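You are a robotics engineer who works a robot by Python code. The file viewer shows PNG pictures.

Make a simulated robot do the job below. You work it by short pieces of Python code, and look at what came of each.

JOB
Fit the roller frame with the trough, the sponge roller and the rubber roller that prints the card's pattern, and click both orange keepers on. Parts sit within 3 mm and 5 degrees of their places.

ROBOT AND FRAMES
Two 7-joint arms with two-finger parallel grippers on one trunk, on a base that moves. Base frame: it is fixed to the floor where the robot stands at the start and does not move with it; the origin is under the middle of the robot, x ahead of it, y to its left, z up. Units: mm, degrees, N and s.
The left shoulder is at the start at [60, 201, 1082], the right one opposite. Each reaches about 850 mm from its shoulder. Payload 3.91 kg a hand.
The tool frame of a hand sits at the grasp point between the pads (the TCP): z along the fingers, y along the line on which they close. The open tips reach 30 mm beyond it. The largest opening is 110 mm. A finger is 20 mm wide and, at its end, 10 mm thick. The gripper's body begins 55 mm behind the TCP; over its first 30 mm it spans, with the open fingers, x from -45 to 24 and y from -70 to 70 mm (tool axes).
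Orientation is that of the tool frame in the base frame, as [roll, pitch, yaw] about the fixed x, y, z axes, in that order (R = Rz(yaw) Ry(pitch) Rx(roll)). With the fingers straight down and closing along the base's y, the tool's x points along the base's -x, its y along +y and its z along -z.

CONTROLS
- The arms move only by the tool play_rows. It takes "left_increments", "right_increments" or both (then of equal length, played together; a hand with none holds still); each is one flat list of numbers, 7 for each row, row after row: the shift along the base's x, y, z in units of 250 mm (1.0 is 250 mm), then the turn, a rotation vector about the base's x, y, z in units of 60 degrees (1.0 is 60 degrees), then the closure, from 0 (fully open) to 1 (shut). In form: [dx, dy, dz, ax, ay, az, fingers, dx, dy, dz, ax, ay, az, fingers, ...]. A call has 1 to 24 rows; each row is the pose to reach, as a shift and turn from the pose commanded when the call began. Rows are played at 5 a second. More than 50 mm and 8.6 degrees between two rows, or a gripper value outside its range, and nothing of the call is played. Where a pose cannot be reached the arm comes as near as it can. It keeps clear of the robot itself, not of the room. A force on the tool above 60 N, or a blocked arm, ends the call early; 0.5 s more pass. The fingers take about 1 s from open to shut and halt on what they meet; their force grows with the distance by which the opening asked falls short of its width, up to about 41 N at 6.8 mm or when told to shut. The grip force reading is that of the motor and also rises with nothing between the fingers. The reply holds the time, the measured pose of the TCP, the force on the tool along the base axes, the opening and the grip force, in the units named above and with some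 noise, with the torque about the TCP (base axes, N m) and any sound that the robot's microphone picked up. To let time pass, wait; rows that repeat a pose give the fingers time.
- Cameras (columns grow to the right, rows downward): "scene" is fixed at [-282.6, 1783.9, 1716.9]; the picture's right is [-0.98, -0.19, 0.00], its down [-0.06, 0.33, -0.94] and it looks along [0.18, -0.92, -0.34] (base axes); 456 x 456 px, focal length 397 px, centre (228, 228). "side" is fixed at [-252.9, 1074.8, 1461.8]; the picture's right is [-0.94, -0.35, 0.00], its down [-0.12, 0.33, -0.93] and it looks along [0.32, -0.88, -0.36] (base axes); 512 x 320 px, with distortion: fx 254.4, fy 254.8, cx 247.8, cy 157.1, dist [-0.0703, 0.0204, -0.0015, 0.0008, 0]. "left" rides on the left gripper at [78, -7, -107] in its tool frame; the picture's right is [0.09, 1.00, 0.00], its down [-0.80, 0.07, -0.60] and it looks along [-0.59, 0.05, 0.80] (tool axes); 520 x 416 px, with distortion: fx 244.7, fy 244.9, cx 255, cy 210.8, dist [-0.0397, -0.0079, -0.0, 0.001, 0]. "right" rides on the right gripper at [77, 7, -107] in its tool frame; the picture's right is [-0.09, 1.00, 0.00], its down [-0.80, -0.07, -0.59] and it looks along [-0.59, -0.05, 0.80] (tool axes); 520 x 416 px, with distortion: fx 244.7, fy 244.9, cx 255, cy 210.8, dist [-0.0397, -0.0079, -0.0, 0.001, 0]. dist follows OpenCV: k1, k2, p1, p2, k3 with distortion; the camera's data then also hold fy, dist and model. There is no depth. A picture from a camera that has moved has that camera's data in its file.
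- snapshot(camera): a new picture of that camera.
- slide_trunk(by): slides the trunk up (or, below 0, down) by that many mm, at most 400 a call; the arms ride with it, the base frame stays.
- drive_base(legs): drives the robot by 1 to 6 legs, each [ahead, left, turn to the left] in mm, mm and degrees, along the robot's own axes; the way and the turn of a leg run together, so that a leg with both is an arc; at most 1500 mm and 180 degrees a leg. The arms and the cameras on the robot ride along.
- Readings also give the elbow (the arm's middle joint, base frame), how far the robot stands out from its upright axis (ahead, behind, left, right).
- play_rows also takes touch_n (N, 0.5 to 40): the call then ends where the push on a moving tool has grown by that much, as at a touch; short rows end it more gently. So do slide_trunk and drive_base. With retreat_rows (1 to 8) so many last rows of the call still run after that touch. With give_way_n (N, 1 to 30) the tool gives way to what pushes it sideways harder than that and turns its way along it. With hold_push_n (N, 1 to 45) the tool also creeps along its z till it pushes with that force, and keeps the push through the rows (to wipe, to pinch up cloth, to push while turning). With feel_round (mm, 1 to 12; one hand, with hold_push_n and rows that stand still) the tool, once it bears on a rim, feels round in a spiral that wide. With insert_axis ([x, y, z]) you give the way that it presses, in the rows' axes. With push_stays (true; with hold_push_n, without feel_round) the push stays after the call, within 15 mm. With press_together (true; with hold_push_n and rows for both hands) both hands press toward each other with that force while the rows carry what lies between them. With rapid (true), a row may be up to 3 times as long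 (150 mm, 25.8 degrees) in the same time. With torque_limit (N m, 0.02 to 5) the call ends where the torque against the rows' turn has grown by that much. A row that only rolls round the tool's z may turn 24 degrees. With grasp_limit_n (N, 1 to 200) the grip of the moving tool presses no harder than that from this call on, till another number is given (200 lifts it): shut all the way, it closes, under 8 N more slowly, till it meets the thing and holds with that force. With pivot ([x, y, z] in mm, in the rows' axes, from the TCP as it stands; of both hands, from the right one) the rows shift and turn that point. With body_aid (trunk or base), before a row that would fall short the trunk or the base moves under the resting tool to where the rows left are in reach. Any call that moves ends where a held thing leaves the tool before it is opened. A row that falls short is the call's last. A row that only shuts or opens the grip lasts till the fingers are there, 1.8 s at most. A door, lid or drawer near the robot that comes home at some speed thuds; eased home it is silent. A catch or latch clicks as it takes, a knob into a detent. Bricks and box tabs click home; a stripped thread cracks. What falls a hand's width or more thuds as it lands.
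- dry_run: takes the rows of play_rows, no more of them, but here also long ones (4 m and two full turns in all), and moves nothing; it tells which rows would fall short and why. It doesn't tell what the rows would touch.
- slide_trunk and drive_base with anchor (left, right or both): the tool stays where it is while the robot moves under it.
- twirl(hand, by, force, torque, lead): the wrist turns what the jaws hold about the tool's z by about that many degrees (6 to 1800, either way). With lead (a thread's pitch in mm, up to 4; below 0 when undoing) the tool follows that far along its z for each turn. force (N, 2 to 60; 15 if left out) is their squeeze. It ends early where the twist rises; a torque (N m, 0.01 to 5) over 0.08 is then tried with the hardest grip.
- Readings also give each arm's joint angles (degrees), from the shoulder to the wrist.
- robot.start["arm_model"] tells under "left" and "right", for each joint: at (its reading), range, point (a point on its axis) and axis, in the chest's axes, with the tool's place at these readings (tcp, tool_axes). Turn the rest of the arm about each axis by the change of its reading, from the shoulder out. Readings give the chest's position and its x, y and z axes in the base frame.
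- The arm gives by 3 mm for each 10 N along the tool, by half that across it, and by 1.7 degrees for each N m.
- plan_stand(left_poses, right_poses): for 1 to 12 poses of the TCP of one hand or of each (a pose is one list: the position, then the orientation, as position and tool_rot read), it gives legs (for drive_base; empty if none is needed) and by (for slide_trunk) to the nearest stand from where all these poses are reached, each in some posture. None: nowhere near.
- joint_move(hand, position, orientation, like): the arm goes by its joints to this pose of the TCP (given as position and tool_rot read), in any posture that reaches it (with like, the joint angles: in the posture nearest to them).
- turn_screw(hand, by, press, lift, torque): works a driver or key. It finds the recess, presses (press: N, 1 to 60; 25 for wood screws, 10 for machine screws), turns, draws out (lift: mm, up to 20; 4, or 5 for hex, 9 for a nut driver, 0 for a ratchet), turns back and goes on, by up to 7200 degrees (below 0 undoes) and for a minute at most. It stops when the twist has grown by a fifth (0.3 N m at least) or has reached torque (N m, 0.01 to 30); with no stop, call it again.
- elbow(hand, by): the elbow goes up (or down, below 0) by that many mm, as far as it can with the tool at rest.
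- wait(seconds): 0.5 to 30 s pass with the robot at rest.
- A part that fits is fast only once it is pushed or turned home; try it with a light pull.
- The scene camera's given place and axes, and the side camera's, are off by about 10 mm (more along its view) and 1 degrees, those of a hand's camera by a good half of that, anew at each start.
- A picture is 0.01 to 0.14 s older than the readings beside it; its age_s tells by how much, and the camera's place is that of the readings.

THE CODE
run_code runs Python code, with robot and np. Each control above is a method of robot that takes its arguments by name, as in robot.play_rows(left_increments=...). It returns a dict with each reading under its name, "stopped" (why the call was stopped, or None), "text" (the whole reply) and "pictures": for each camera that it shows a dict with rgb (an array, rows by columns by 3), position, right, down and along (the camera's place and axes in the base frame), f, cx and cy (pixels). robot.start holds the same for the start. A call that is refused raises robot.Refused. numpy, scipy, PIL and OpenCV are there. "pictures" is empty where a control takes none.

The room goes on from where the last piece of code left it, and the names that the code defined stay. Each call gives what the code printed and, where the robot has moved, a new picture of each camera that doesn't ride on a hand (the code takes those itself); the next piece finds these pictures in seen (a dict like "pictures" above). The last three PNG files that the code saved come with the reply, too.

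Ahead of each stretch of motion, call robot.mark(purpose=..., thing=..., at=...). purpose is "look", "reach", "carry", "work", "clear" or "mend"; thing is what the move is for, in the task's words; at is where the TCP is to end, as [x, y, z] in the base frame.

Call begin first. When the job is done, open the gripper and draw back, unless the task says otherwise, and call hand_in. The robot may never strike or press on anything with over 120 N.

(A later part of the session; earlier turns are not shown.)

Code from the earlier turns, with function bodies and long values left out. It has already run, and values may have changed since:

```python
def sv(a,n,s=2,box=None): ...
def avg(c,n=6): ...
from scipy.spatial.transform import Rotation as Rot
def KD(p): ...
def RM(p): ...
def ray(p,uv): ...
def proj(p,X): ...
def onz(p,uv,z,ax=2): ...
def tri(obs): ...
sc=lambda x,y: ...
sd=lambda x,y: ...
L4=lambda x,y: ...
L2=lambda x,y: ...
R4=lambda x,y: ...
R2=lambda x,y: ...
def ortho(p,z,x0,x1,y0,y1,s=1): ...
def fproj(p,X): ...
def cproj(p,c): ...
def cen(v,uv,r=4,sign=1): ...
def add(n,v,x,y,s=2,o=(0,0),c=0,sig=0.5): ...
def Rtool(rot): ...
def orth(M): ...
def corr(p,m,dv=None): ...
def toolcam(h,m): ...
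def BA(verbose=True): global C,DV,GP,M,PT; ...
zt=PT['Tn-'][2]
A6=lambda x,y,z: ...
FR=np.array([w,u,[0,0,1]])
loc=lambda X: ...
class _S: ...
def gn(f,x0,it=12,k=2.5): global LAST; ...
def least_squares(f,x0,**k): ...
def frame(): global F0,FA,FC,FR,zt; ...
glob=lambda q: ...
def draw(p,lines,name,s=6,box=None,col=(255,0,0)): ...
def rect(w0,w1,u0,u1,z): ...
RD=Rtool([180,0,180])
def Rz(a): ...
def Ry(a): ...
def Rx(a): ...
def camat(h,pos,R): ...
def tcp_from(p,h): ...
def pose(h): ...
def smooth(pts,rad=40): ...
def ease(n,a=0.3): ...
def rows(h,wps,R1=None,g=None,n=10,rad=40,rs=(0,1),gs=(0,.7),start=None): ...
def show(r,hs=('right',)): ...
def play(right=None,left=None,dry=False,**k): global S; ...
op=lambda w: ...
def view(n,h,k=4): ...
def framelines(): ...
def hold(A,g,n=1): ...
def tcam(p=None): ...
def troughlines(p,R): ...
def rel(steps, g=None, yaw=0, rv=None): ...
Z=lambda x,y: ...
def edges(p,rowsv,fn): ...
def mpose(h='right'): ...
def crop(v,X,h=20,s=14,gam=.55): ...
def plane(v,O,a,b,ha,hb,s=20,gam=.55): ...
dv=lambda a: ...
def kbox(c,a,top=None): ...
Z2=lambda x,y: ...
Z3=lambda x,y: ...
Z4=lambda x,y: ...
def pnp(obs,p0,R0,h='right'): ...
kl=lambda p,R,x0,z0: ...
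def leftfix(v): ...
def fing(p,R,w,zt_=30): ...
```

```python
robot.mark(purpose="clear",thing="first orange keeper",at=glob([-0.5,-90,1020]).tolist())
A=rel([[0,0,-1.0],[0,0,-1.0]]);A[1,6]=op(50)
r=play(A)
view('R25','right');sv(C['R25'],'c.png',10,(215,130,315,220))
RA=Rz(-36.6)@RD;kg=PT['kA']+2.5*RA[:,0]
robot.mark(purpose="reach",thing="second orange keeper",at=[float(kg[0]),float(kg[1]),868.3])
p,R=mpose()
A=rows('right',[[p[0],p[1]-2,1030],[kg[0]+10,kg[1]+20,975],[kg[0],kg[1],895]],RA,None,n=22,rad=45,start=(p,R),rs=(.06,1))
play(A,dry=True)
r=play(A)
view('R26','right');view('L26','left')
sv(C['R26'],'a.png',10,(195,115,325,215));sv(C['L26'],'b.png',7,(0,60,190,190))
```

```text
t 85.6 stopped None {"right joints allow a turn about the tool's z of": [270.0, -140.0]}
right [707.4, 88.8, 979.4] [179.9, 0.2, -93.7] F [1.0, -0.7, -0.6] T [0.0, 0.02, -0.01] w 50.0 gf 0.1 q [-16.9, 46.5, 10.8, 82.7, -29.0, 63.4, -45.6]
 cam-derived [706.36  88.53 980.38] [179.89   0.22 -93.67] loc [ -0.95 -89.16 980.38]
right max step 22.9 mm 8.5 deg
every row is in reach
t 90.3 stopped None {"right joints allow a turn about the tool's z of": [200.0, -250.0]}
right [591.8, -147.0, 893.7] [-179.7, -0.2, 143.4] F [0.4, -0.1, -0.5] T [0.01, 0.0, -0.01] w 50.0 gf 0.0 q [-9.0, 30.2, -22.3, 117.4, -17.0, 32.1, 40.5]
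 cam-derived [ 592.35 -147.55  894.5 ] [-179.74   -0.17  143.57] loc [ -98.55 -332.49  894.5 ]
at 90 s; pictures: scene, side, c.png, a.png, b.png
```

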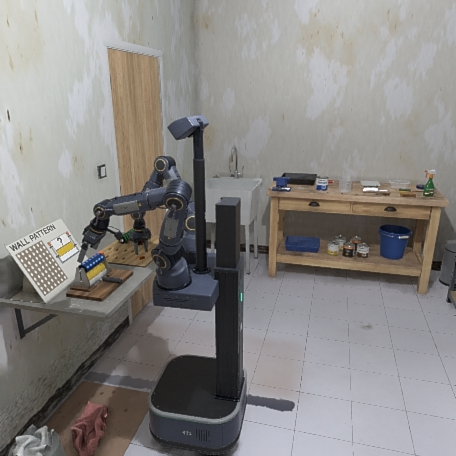

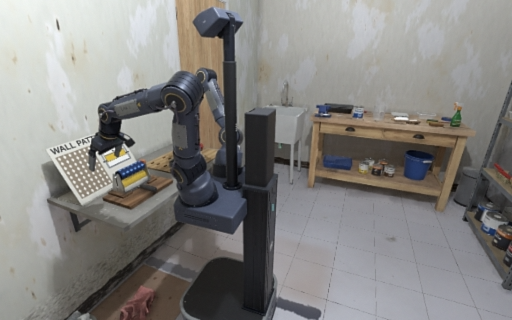

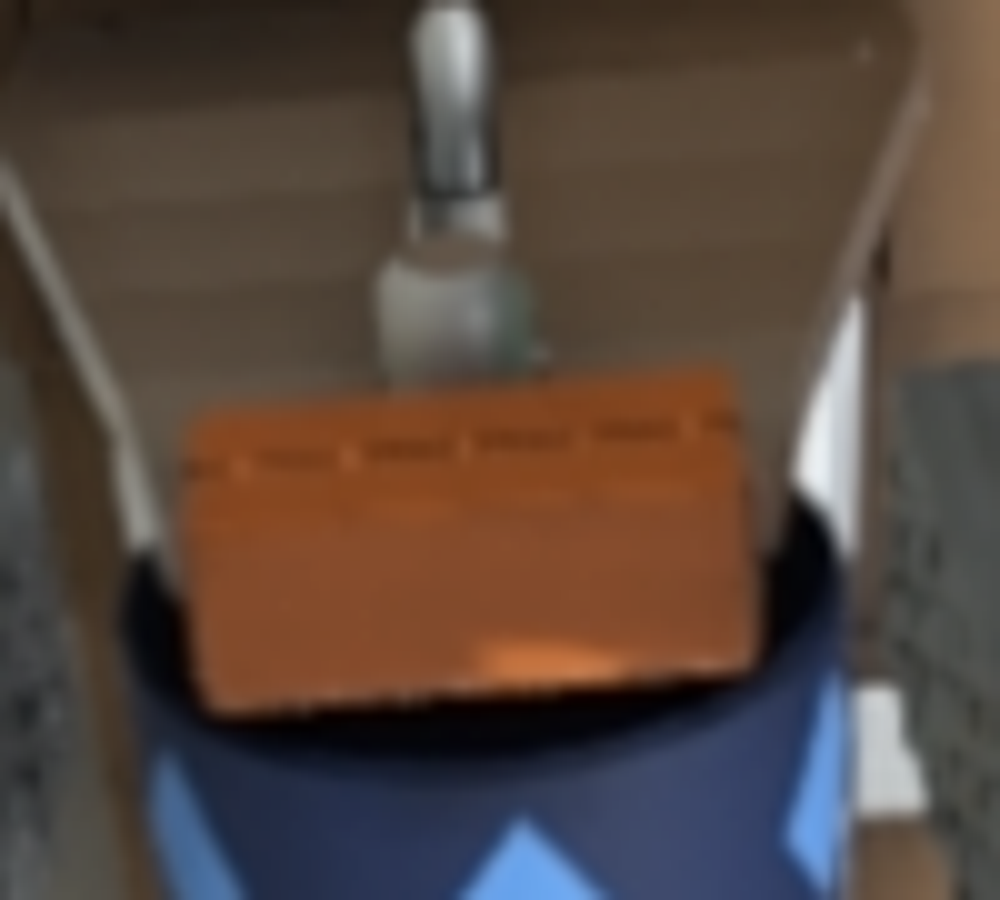

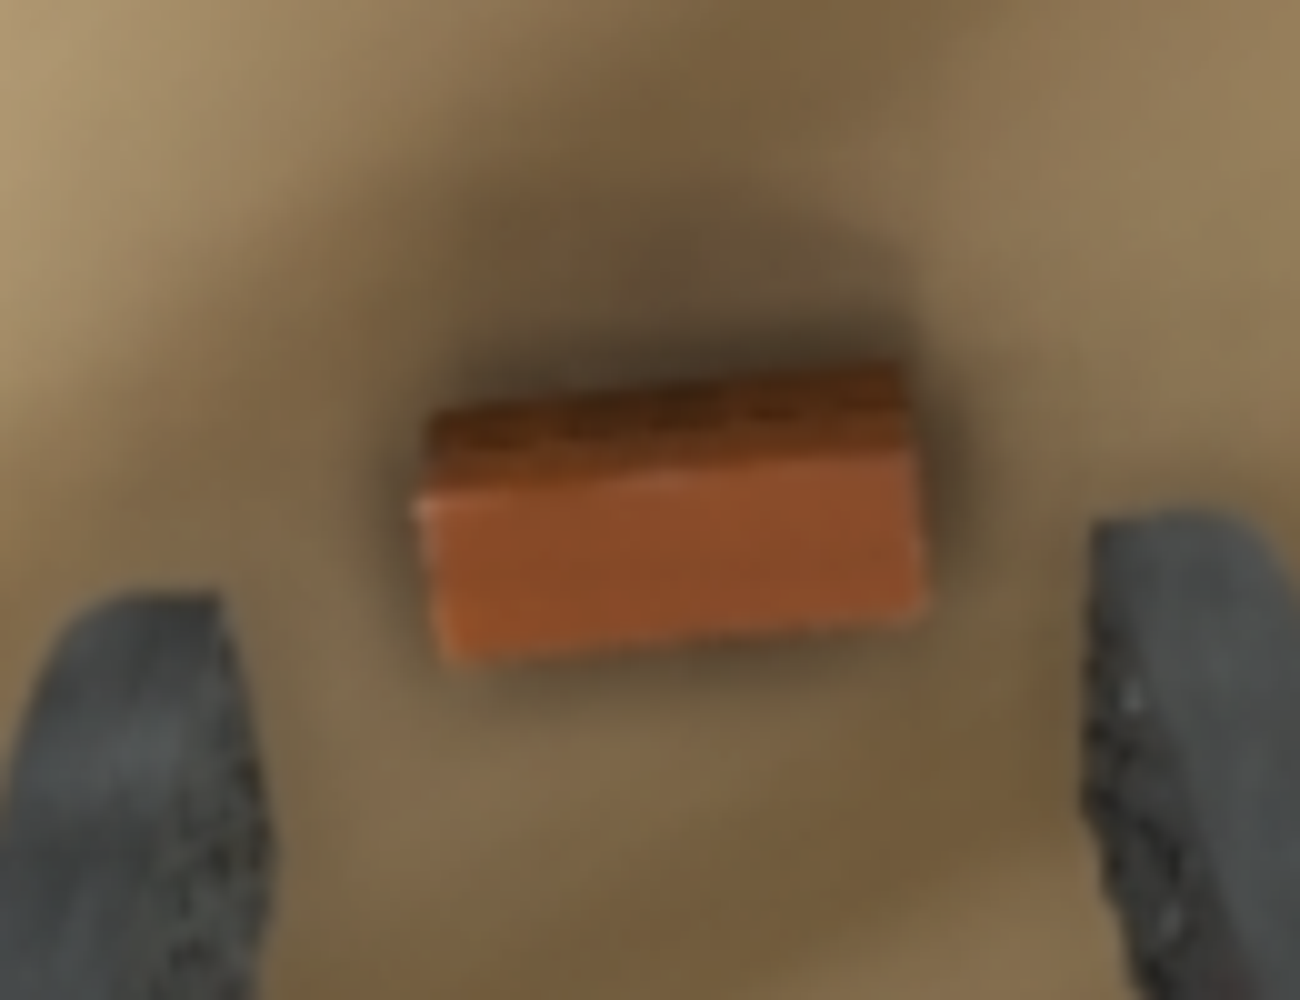

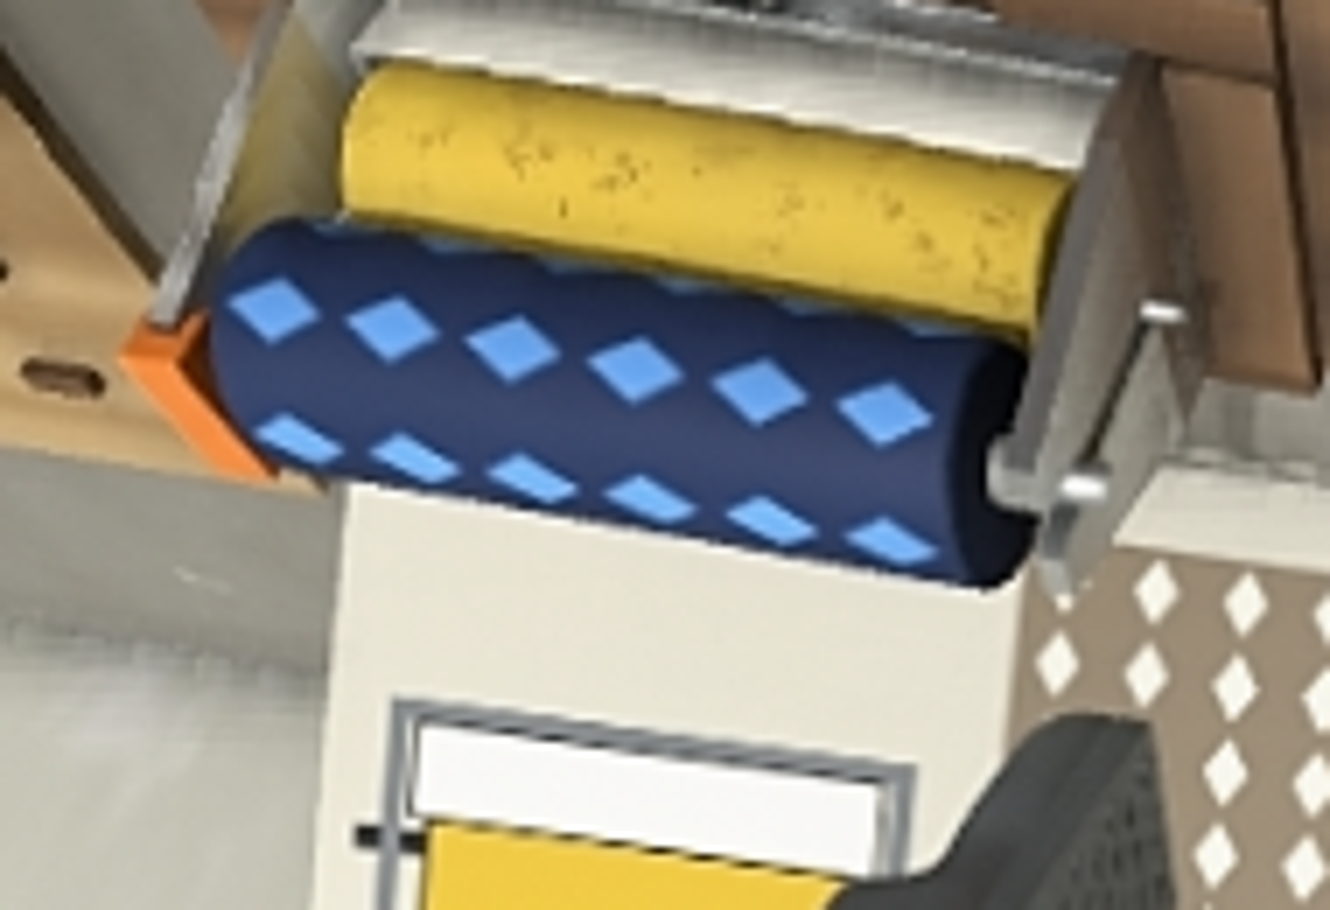

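```python
Q=np.array([onz(tcam(),Z2(*q),53.3) for q in [(420,498),(916,447),(928,615),(443,668)]]);dd=Q[1]+Q[2]-Q[0]-Q[3];an=np.degrees(np.arctan2(dd[0],dd[1]));c=Q.mean(0);print(Q,c,an)
p,R=mpose()
d=FR@(R@np.array([c[0]+2.4,c[1],25.9]))
A=rel([d*e for e in ease(5)],yaw=an)
r=play(hold(A,1),grasp_limit_n=40)
view('R27','right');sv(C['R27'],'b.png',12,(215,130,315,220))
```

```text
[[  3.22 -16.31  53.3 ]
 [  3.9   17.47  53.3 ]
 [ -8.93  18.05  53.3 ]
 [-10.07 -16.48  53.3 ]] [-2.97  0.68 53.3 ] 1.5221803034613213
t 92.7 stopped None {"right joints allow a turn about the tool's z of": [200.0, -250.0]}
right [593.3, -145.6, 871.1] [-179.6, -0.2, 144.8] F [-0.2, 0.4, 2.4] T [0.06, -0.02, 0.01] w 32.8 gf 41.1 q [-7.0, 34.3, -21.6, 117.3, -17.0, 27.8, 39.2]
 cam-derived [ 592.76 -146.14  869.83] [-179.71   -0.23  144.85] loc [ -98.24 -331.06  869.83]
at 93 s; pictures: scene, side, b.png
```

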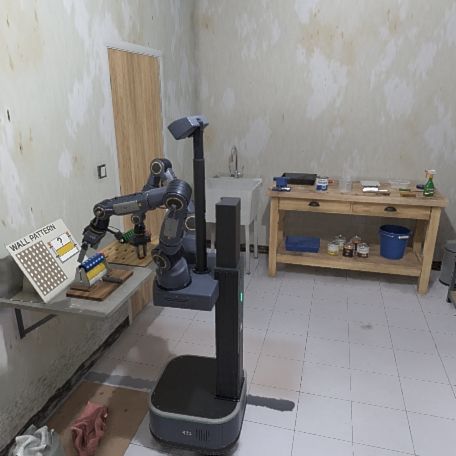

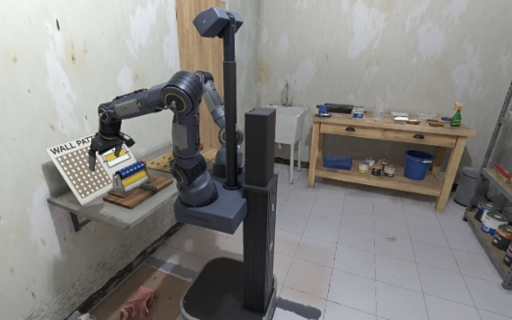

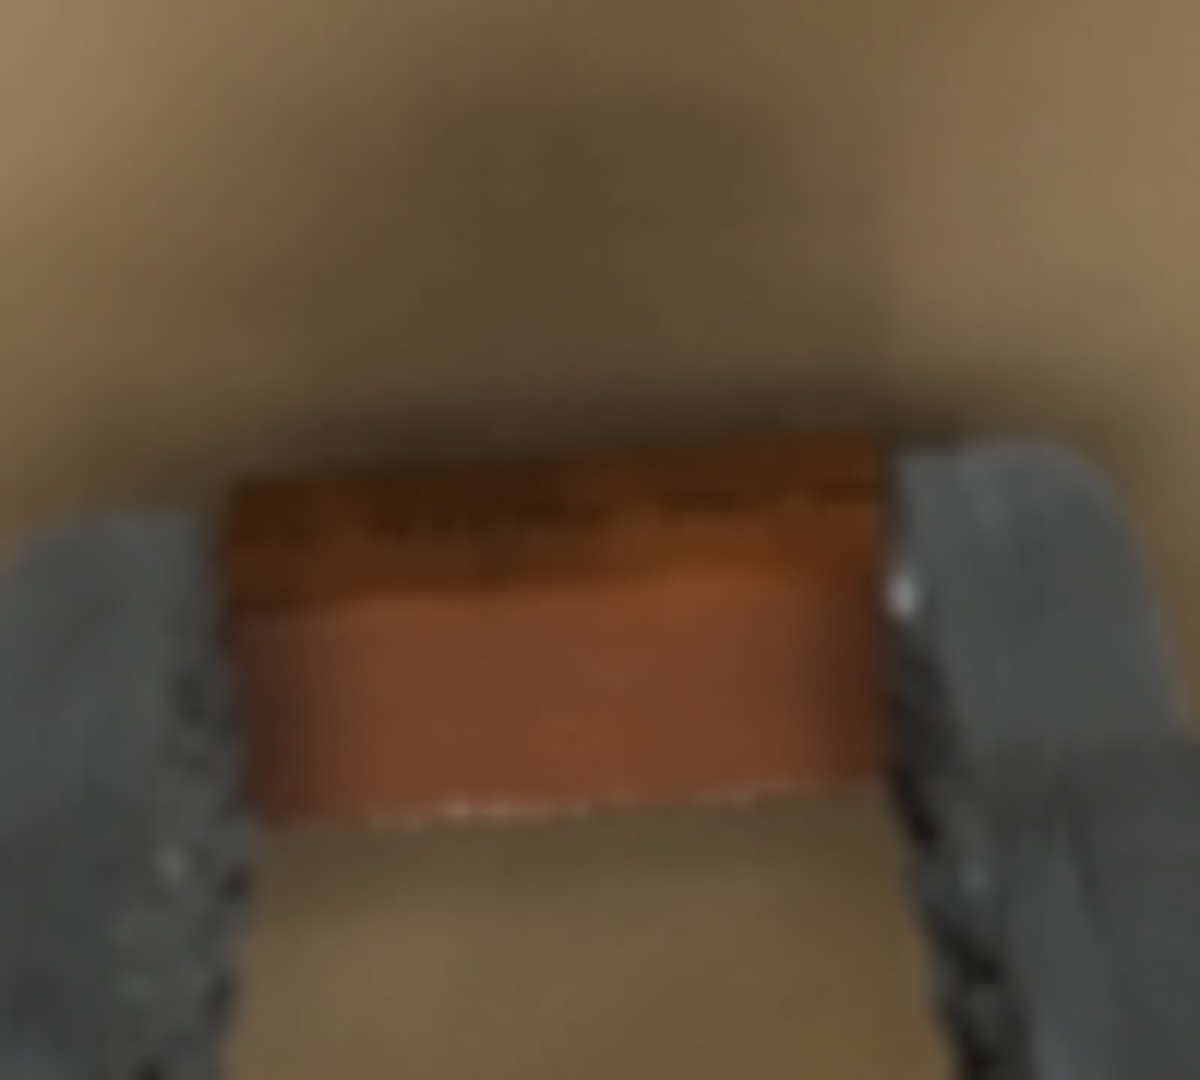

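```python
for q,z in [((235,612),29.3),((885,565),29.3),((255,830),29.3),((885,783),29.3),((235,482),43.3),((870,430),43.3)]:print(q,onz(tcam(),Z4(*q),z))
t=glob([-0.3,89.1,1009]);p,R=mpose()
robot.mark(purpose="carry",thing="second orange keeper",at=glob([-0.3,89.1,984]).tolist())
A=rows('right',[[p[0],p[1],950],[t[0]-70,t[1]-230,1030],[t[0],t[1],1030],t],Rz(-90-3.9)@RD,None,n=19,rad=50,start=(p,R),rs=(.1,.9))
play(A,dry=True)
r=play(A)
view('R28','right');view('L28','left');leftfix('L28')
draw(C['R28'],framelines()[1:],'a.png',2.5);sv(C['R28'],'b.png',12,(215,130,315,220));sv(C['L28'],'c.png',12,(100,95,190,185))
```

```text
(235, 612) [  4.04 -16.04  29.3 ]
(885, 565) [ 3.76 16.4  29.3 ]
(255, 830) [ -9.01 -16.86  29.3 ]
(885, 783) [-9.05 16.22 29.3 ]
(235, 482) [  4.28 -17.07  43.3 ]
(870, 430) [ 4.25 17.07 43.3 ]
right max step 39.8 mm 5.5 deg
every row is in reach
t 97.1 stopped None {"right joints allow a turn about the tool's z of": [50.0, -320.0]}
right [717.6, 266.6, 1007.8] [-179.9, 0.4, 86.1] F [-0.3, -0.2, 0.4] T [0.0, 0.04, -0.01] w 32.8 gf 40.5 q [-48.2, 67.2, -22.2, 50.0, 4.5, 77.1, 129.1]
 cam-derived [ 718.22  265.46 1007.53] [-179.86    0.3    86.22] loc [  -1.21   88.16 1007.53]
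res [-0.6 -1.8  0.2  0.7  0.2  0.9  0.1  0.7  0.2  0.2 -0.4  0.2  0.5  0.5 -0.4  0.1 -0.1  0.2 -0.4 -0.5  2.2 -0.4 -1.6 -0.9]
at 97 s; pictures: scene, side, a.png, b.png, c.png
```

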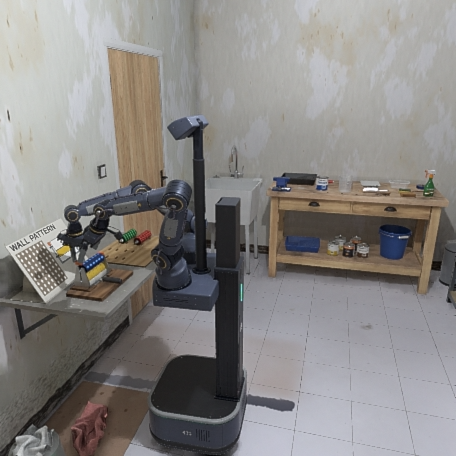

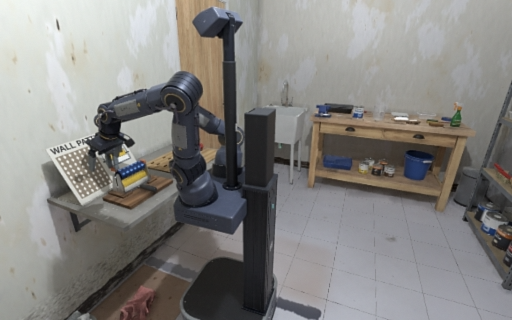

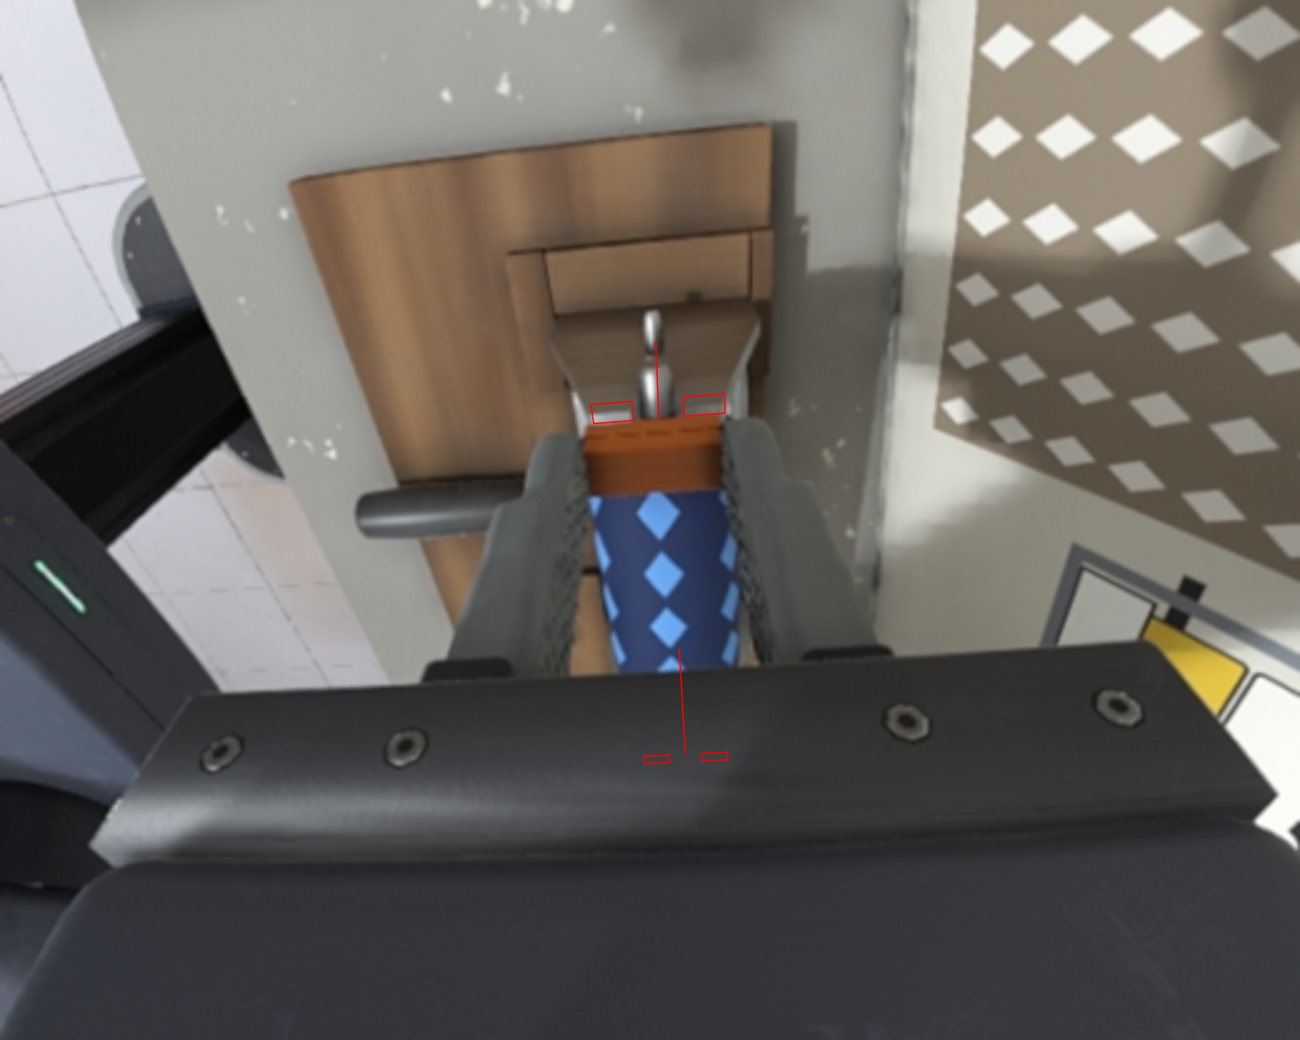

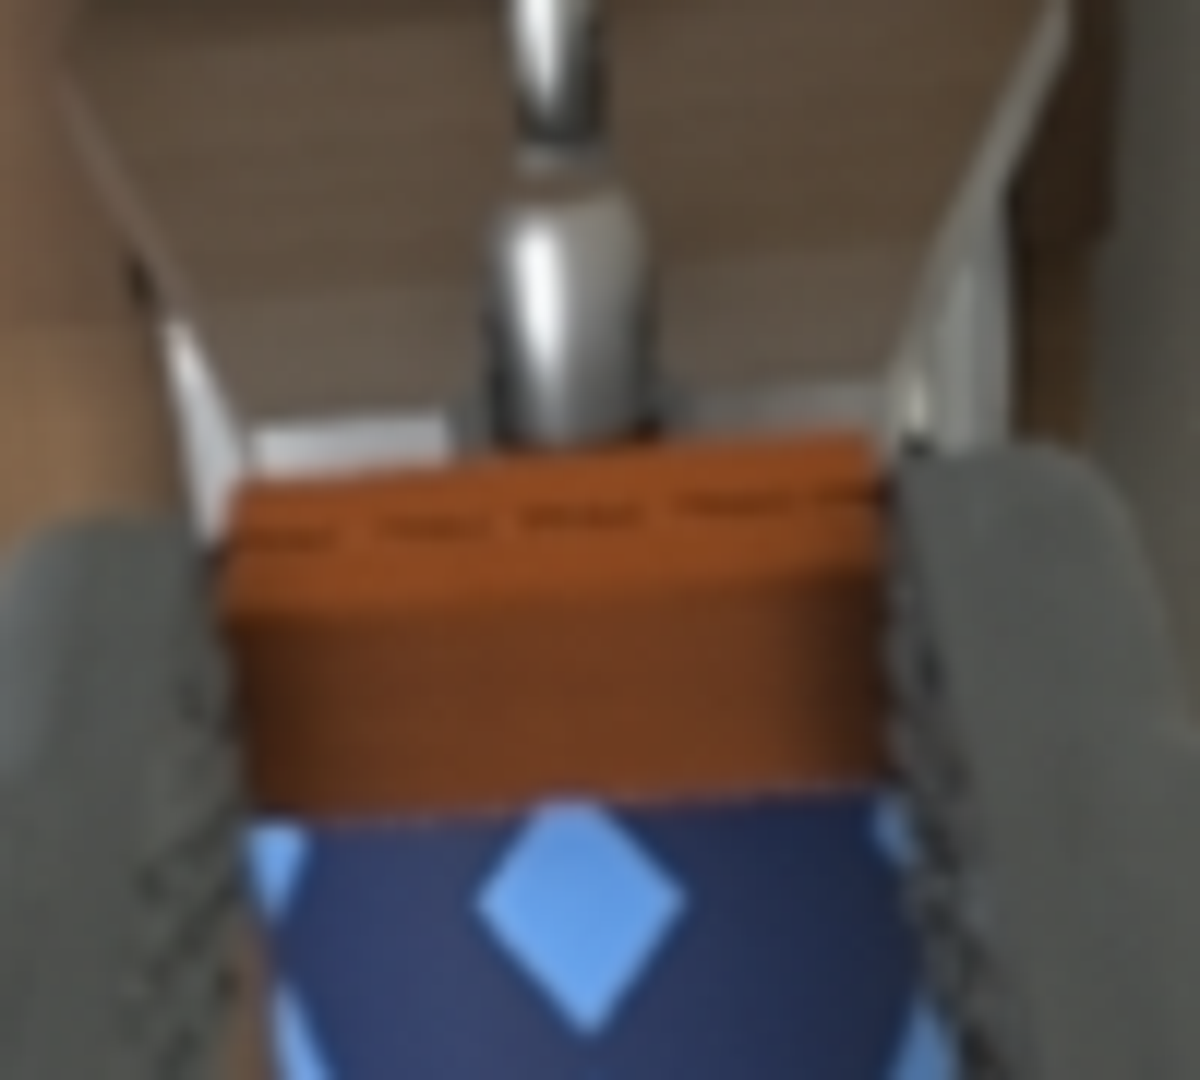

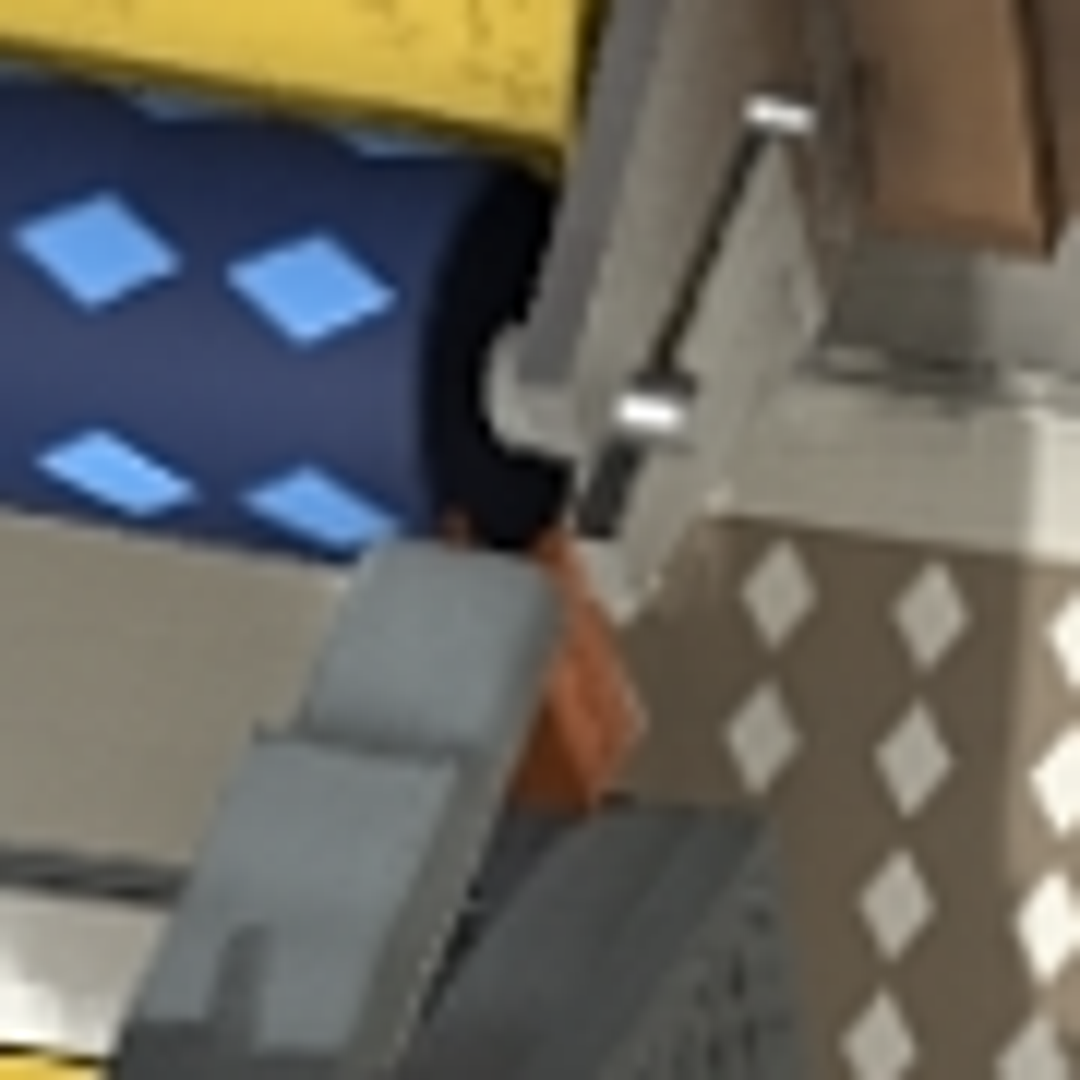

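```python
pc=[(247,430),(446,412),(695,398),(890,381)]
for z in(61,62):print([onz(tcam(),Z4(*q),z) for q in pc])
obs=[(glob([-19.4,89.8,zt]),Z4(*pc[0]),.3),(glob([-7.4,89.8,zt]),Z4(*pc[1]),.3),(glob([19.4,89.8,zt]),Z4(*pc[3]),.5),(PT['c2'],(289/2.5,185/2.5),.8)]
for n,rr in [('Sx0',4),('Sx1',4),('S3',4),('cd3',8),('cd4',10),('cd5',11),('cd6',12)]:obs.append((PT[n],cen('R28',fproj(C['R28'],PT[n])[0],rr),.5))
p,R=pnp(obs,*mpose());print(loc(p),Rot.from_matrix(R).as_euler('xyz',degrees=True),'keeper bottom',loc(p+R@[-2.55,0,43.3]))
draw(C['L28'],kl(p,R,-2.55,29.3)+framelines()[1:],'a.png',18,(120,115,175,170),(0,255,0))
```

```text
[array([ -1.09, -18.46,  61.  ]), array([-1.02, -6.46, 61.  ]), array([-1.46,  8.38, 61.  ]), array([-1.4 , 19.93, 61.  ])]
[array([ -1.56, -18.6 ,  62.  ]), array([-1.49, -6.52, 62.  ]), array([-1.94,  8.4 , 62.  ]), array([-1.88, 20.03, 62.  ])]
res [-0.5 -0.8 -0.5 -0.4  0.8 -1.3 -0.5  1.6  0.1  0.3  0.  -0.9 -0.   1.   0.1  0.5  0.6  0.3  0.8  0.5  0.1  0.4  1.2  3.1 -0.2 -0.4 -0.6 -0.2]
[  -0.78   91.23 1007.47] [-179.95    0.39   86.14] keeper bottom [ -0.82  88.39 964.19]
at 97 s; pictures: a.png
```

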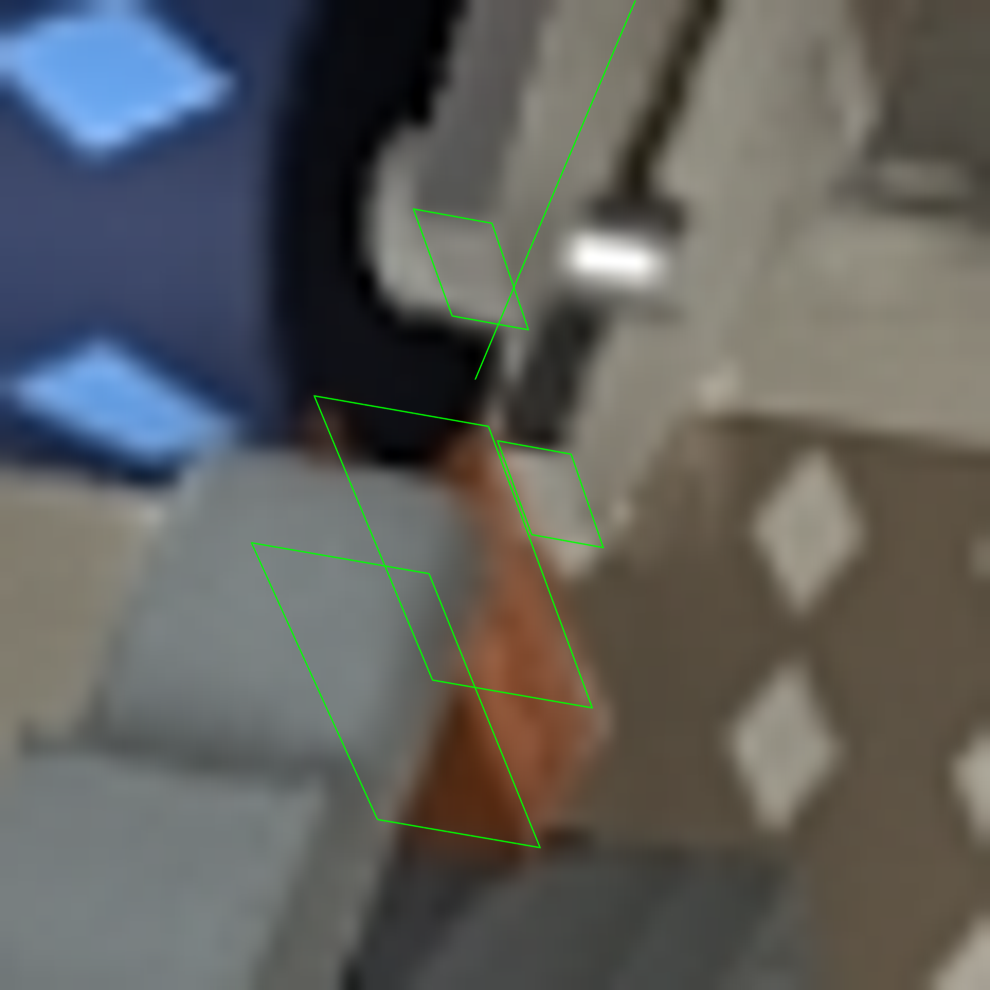

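```python
A=rel([[0.85,-2.6,-z] for z in [3.5,8,12,15.5,18,20,21.5,23]],rv=[0.35,0,-0.3])
r=play(A,touch_n=4)
view('R29','right');sv(C['R29'],'a.png',12,(215,130,315,220))
if r['stopped'] is None and r['right_contact_force'][2]<3:
    robot.mark(purpose="work",thing="second orange keeper",at=glob([0,89,981]).tolist())
    r=play(rel([[0,0,-z] for z in [1.5,3,4.5,6,7.5,9,10,10,10]]),touch_n=28)
view('R30','right');view('L30','left')
sv(C['R30'],'b.png',12,(215,130,315,220));sv(C['L30'],'c.png',12,(100,95,190,185))
```

```text
t 99.2 stopped None {"right joints allow a turn about the tool's z of": [50.0, -320.0]}
right [720.6, 263.4, 985.5] [179.9, -0.2, 86.1] F [-1.4, 0.0, -0.2] T [0.02, 0.06, 0.01] w 32.8 gf 40.4 q [-47.6, 68.0, -22.0, 52.8, 4.7, 73.0, 128.6]
 cam-derived [720.28 263.14 986.21] [179.81  -0.13  86.15] loc [  1.    85.99 986.21]
t 101.1 stopped None {'left_mean force': [0.22, 0.01, -0.28], 'right_mean force': [-1.38, -0.93, 13.76], "right joints allow a turn about the tool's z of": [50.0, -320.0], 'heard': 'snap'}
right [719.3, 263.8, 981.7] [179.8, -0.3, 86.1] F [-1.4, -1.0, 14.0] T [-0.06, 0.12, 0.01] w 32.8 gf 40.6 q [-47.5, 68.2, -22.0, 53.1, 4.7, 72.5, 128.6]
 cam-derived [719.45 263.94 981.67] [179.81  -0.23  86.11] loc [  0.12  86.73 981.67]
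at 101 s; pictures: scene, side, a.png, b.png, c.png
```

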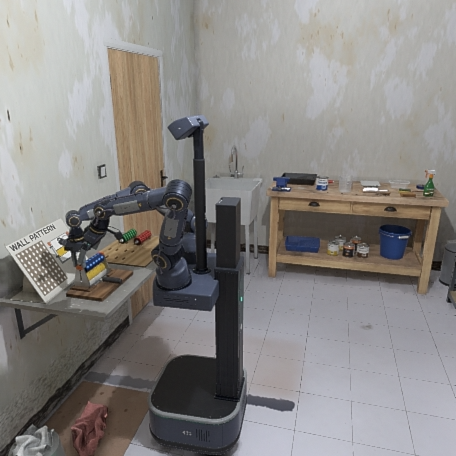

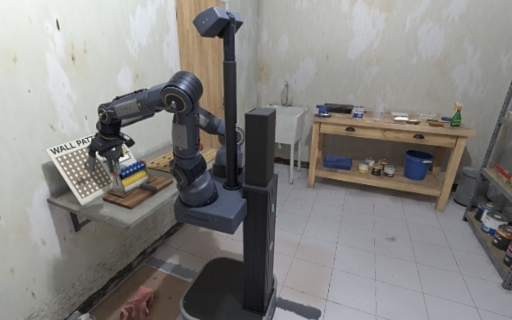

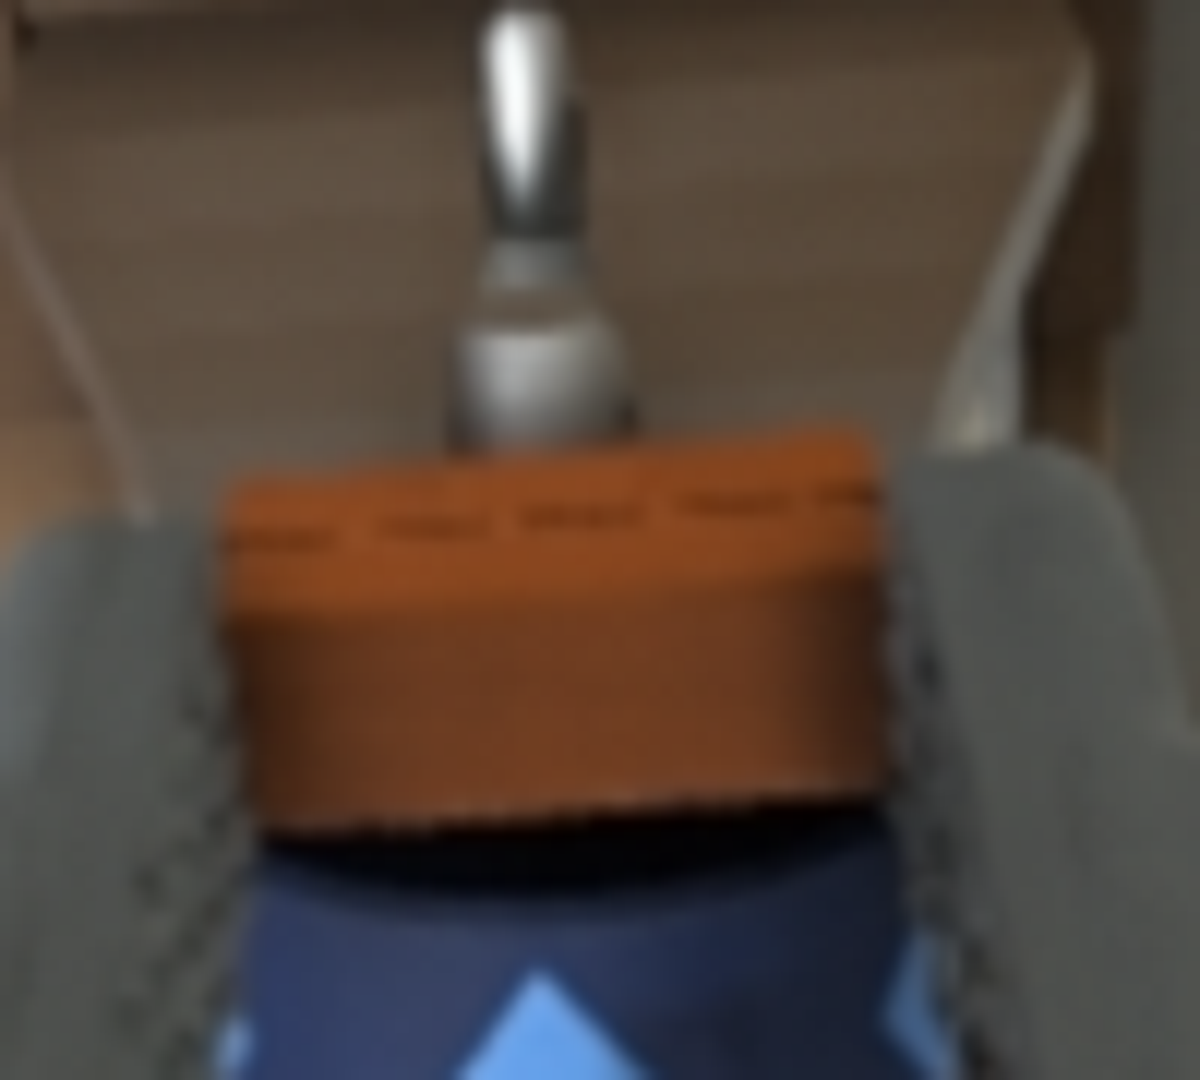

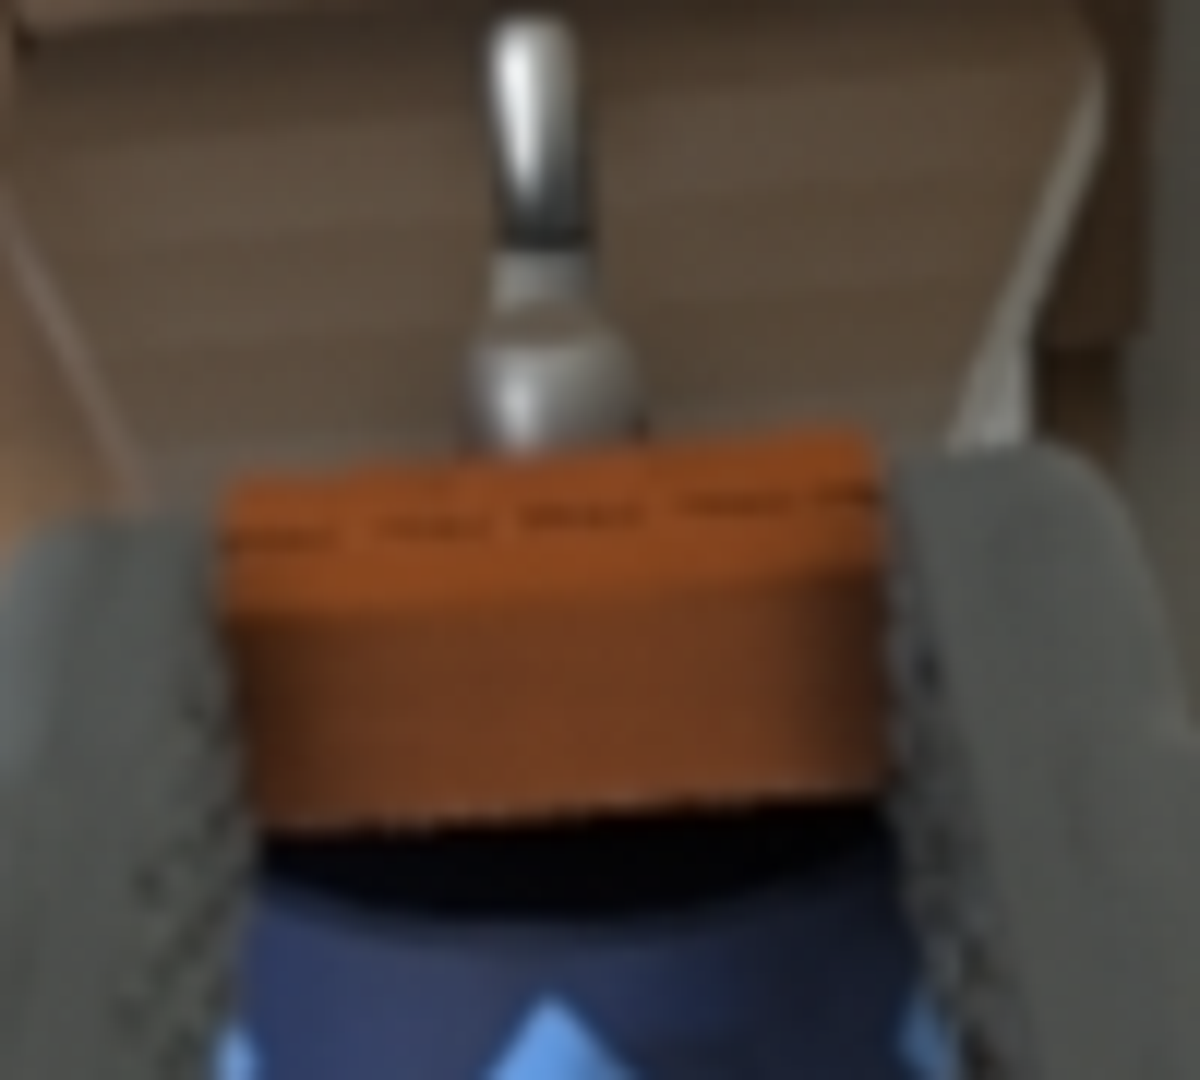

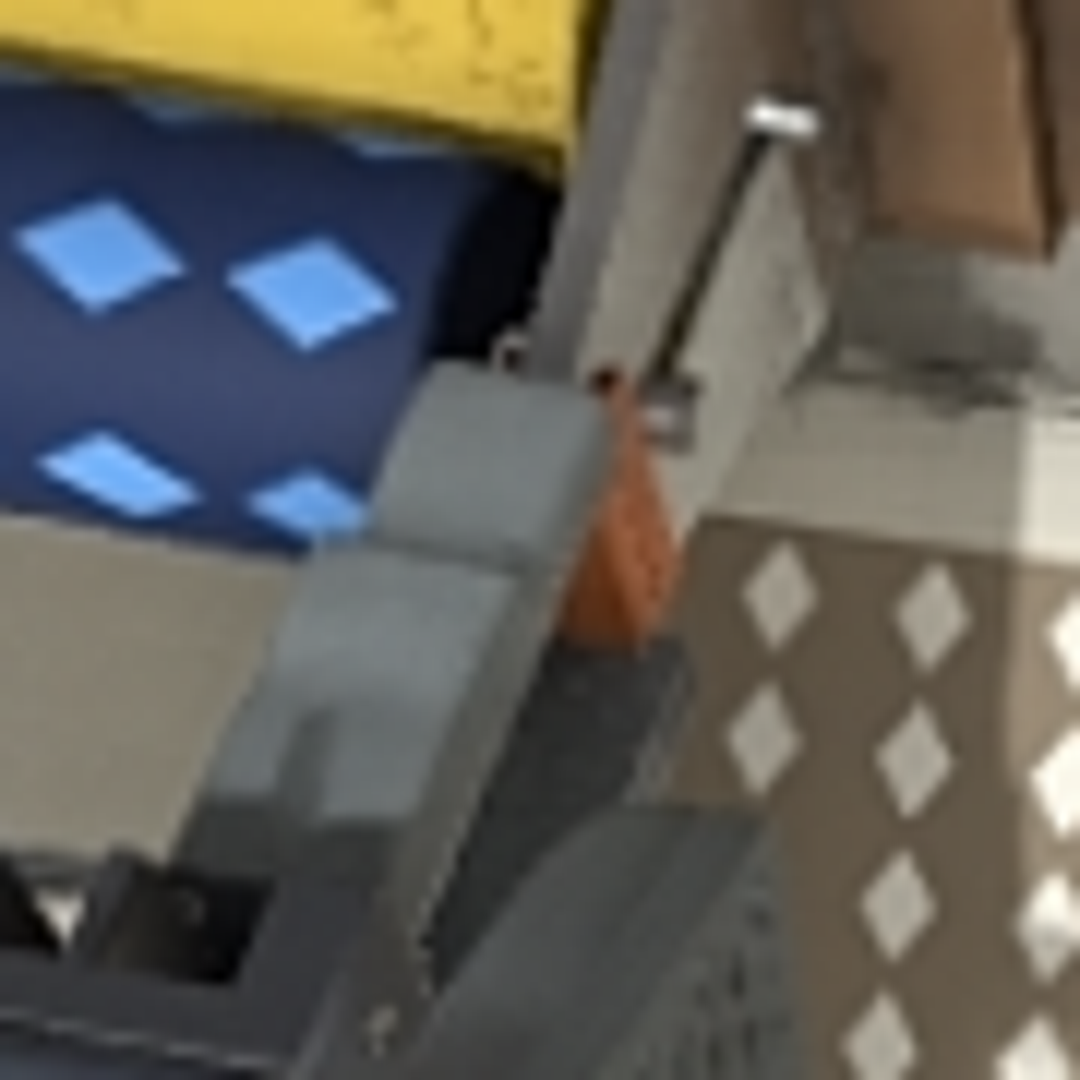

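```python
r=play(rel([[0,0,z] for z in [.9,1.8,2.7,3.5,4.2,4.8,4.8,4.8]]))
fz=r['right_mean force'][2]
if 'heard' not in r and fz>-2:
    dz=min(2.6,(fz+2.6)/2.8)
    r=play(rel([[0,0,dz*e] for e in [.25,.5,.75,1,1,1]]))
```

```text
t 102.8 stopped None {'left_mean force': [0.14, -0.1, 0.03], 'right_mean force': [-0.92, -0.68, 6.19], "right joints allow a turn about the tool's z of": [50.0, -320.0]}
right [719.4, 263.8, 981.7] [-180.0, -0.2, 86.0] F [-0.2, -0.7, 5.7] T [-0.04, 0.07, 0.1] w 32.8 gf 40.6 q [-47.5, 68.2, -22.0, 53.0, 4.8, 72.7, 128.7]
 cam-derived [718.3  263.15 982.56] [179.95  -0.18  86.12] loc [ -0.98  85.86 982.56]
t 104.1 stopped None {'left_mean force': [-0.01, 0.2, -0.24], 'right_mean force': [0.13, -0.1, 0.14], "right joints allow a turn about the tool's z of": [50.0, -320.0], 'heard': 'pop'}
right [719.4, 263.4, 982.8] [-180.0, -0.1, 85.9] F [-0.1, 0.6, 0.7] T [0.02, -0.01, -0.01] w 32.8 gf 41.1 q [-47.5, 68.2, -22.1, 52.9, 4.8, 72.8, 128.8]
 cam-derived [720.06 263.12 983.1 ] [-179.95   -0.08   85.95] loc [  0.78  85.96 983.1 ]
at 104 s; pictures: scene, side
```

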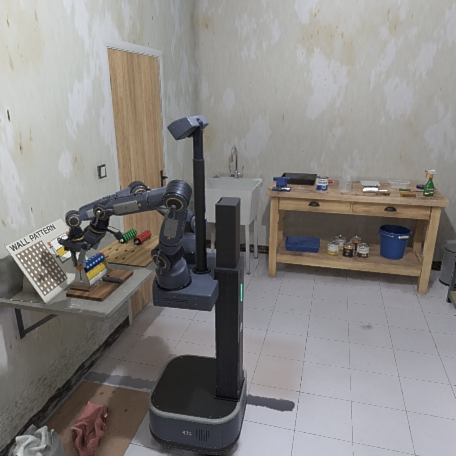

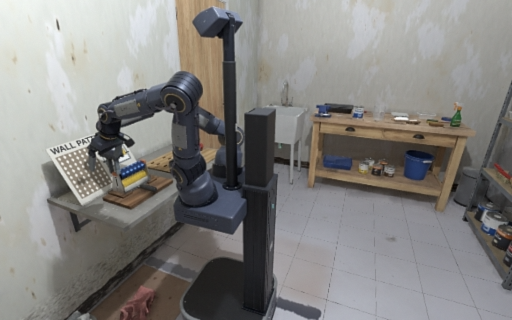

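```python
robot.mark(purpose="mend",thing="second orange keeper",at=glob([0,87,996]).tolist())
r=play(rel([[0,0,5],[0,0,11],[0,0,14]]))
robot.mark(purpose="work",thing="second orange keeper",at=glob([0,87,981.5]).tolist())
r=play(rel([[0,0,-z] for z in [3.5,7,9.5,12,14,16,18,20,22,24,25,25,25]]),touch_n=32)
view('R31','right');view('L31','left')
sv(C['R31'],'b.png',12,(215,130,315,220));sv(C['L31'],'c.png',7,(0,60,190,190))
```

```text
t 105.0 stopped None {"right joints allow a turn about the tool's z of": [50.0, -320.0]}
right [719.5, 263.7, 996.1] [-180.0, -0.1, 85.9] F [-0.1, -0.2, 0.8] T [0.03, -0.01, -0.02] w 32.8 gf 40.2 q [-47.9, 67.3, -22.2, 52.0, 4.7, 74.6, 128.9]
 cam-derived [719.27 263.27 996.58] [179.96  -0.01  85.98] loc [ -0.01  86.05 996.58]
t 107.8 stopped None {'left_mean force': [0.36, 0.32, 0.03], 'right_mean force': [-1.61, -2.52, 21.55], "right joints allow a turn about the tool's z of": [50.0, -330.0], 'heard': 'snap'}
right [719.0, 265.2, 982.6] [179.8, -0.2, 85.9] F [-1.9, -1.8, 21.3] T [-0.1, 0.1, 0.02] w 32.8 gf 40.8 q [-47.5, 68.4, -22.1, 52.7, 4.8, 72.7, 128.8]
 cam-derived [719.32 261.89 981.41] [179.86  -0.13  85.95] loc [  0.13  84.67 981.41]
at 108 s; pictures: scene, side, b.png, c.png
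```

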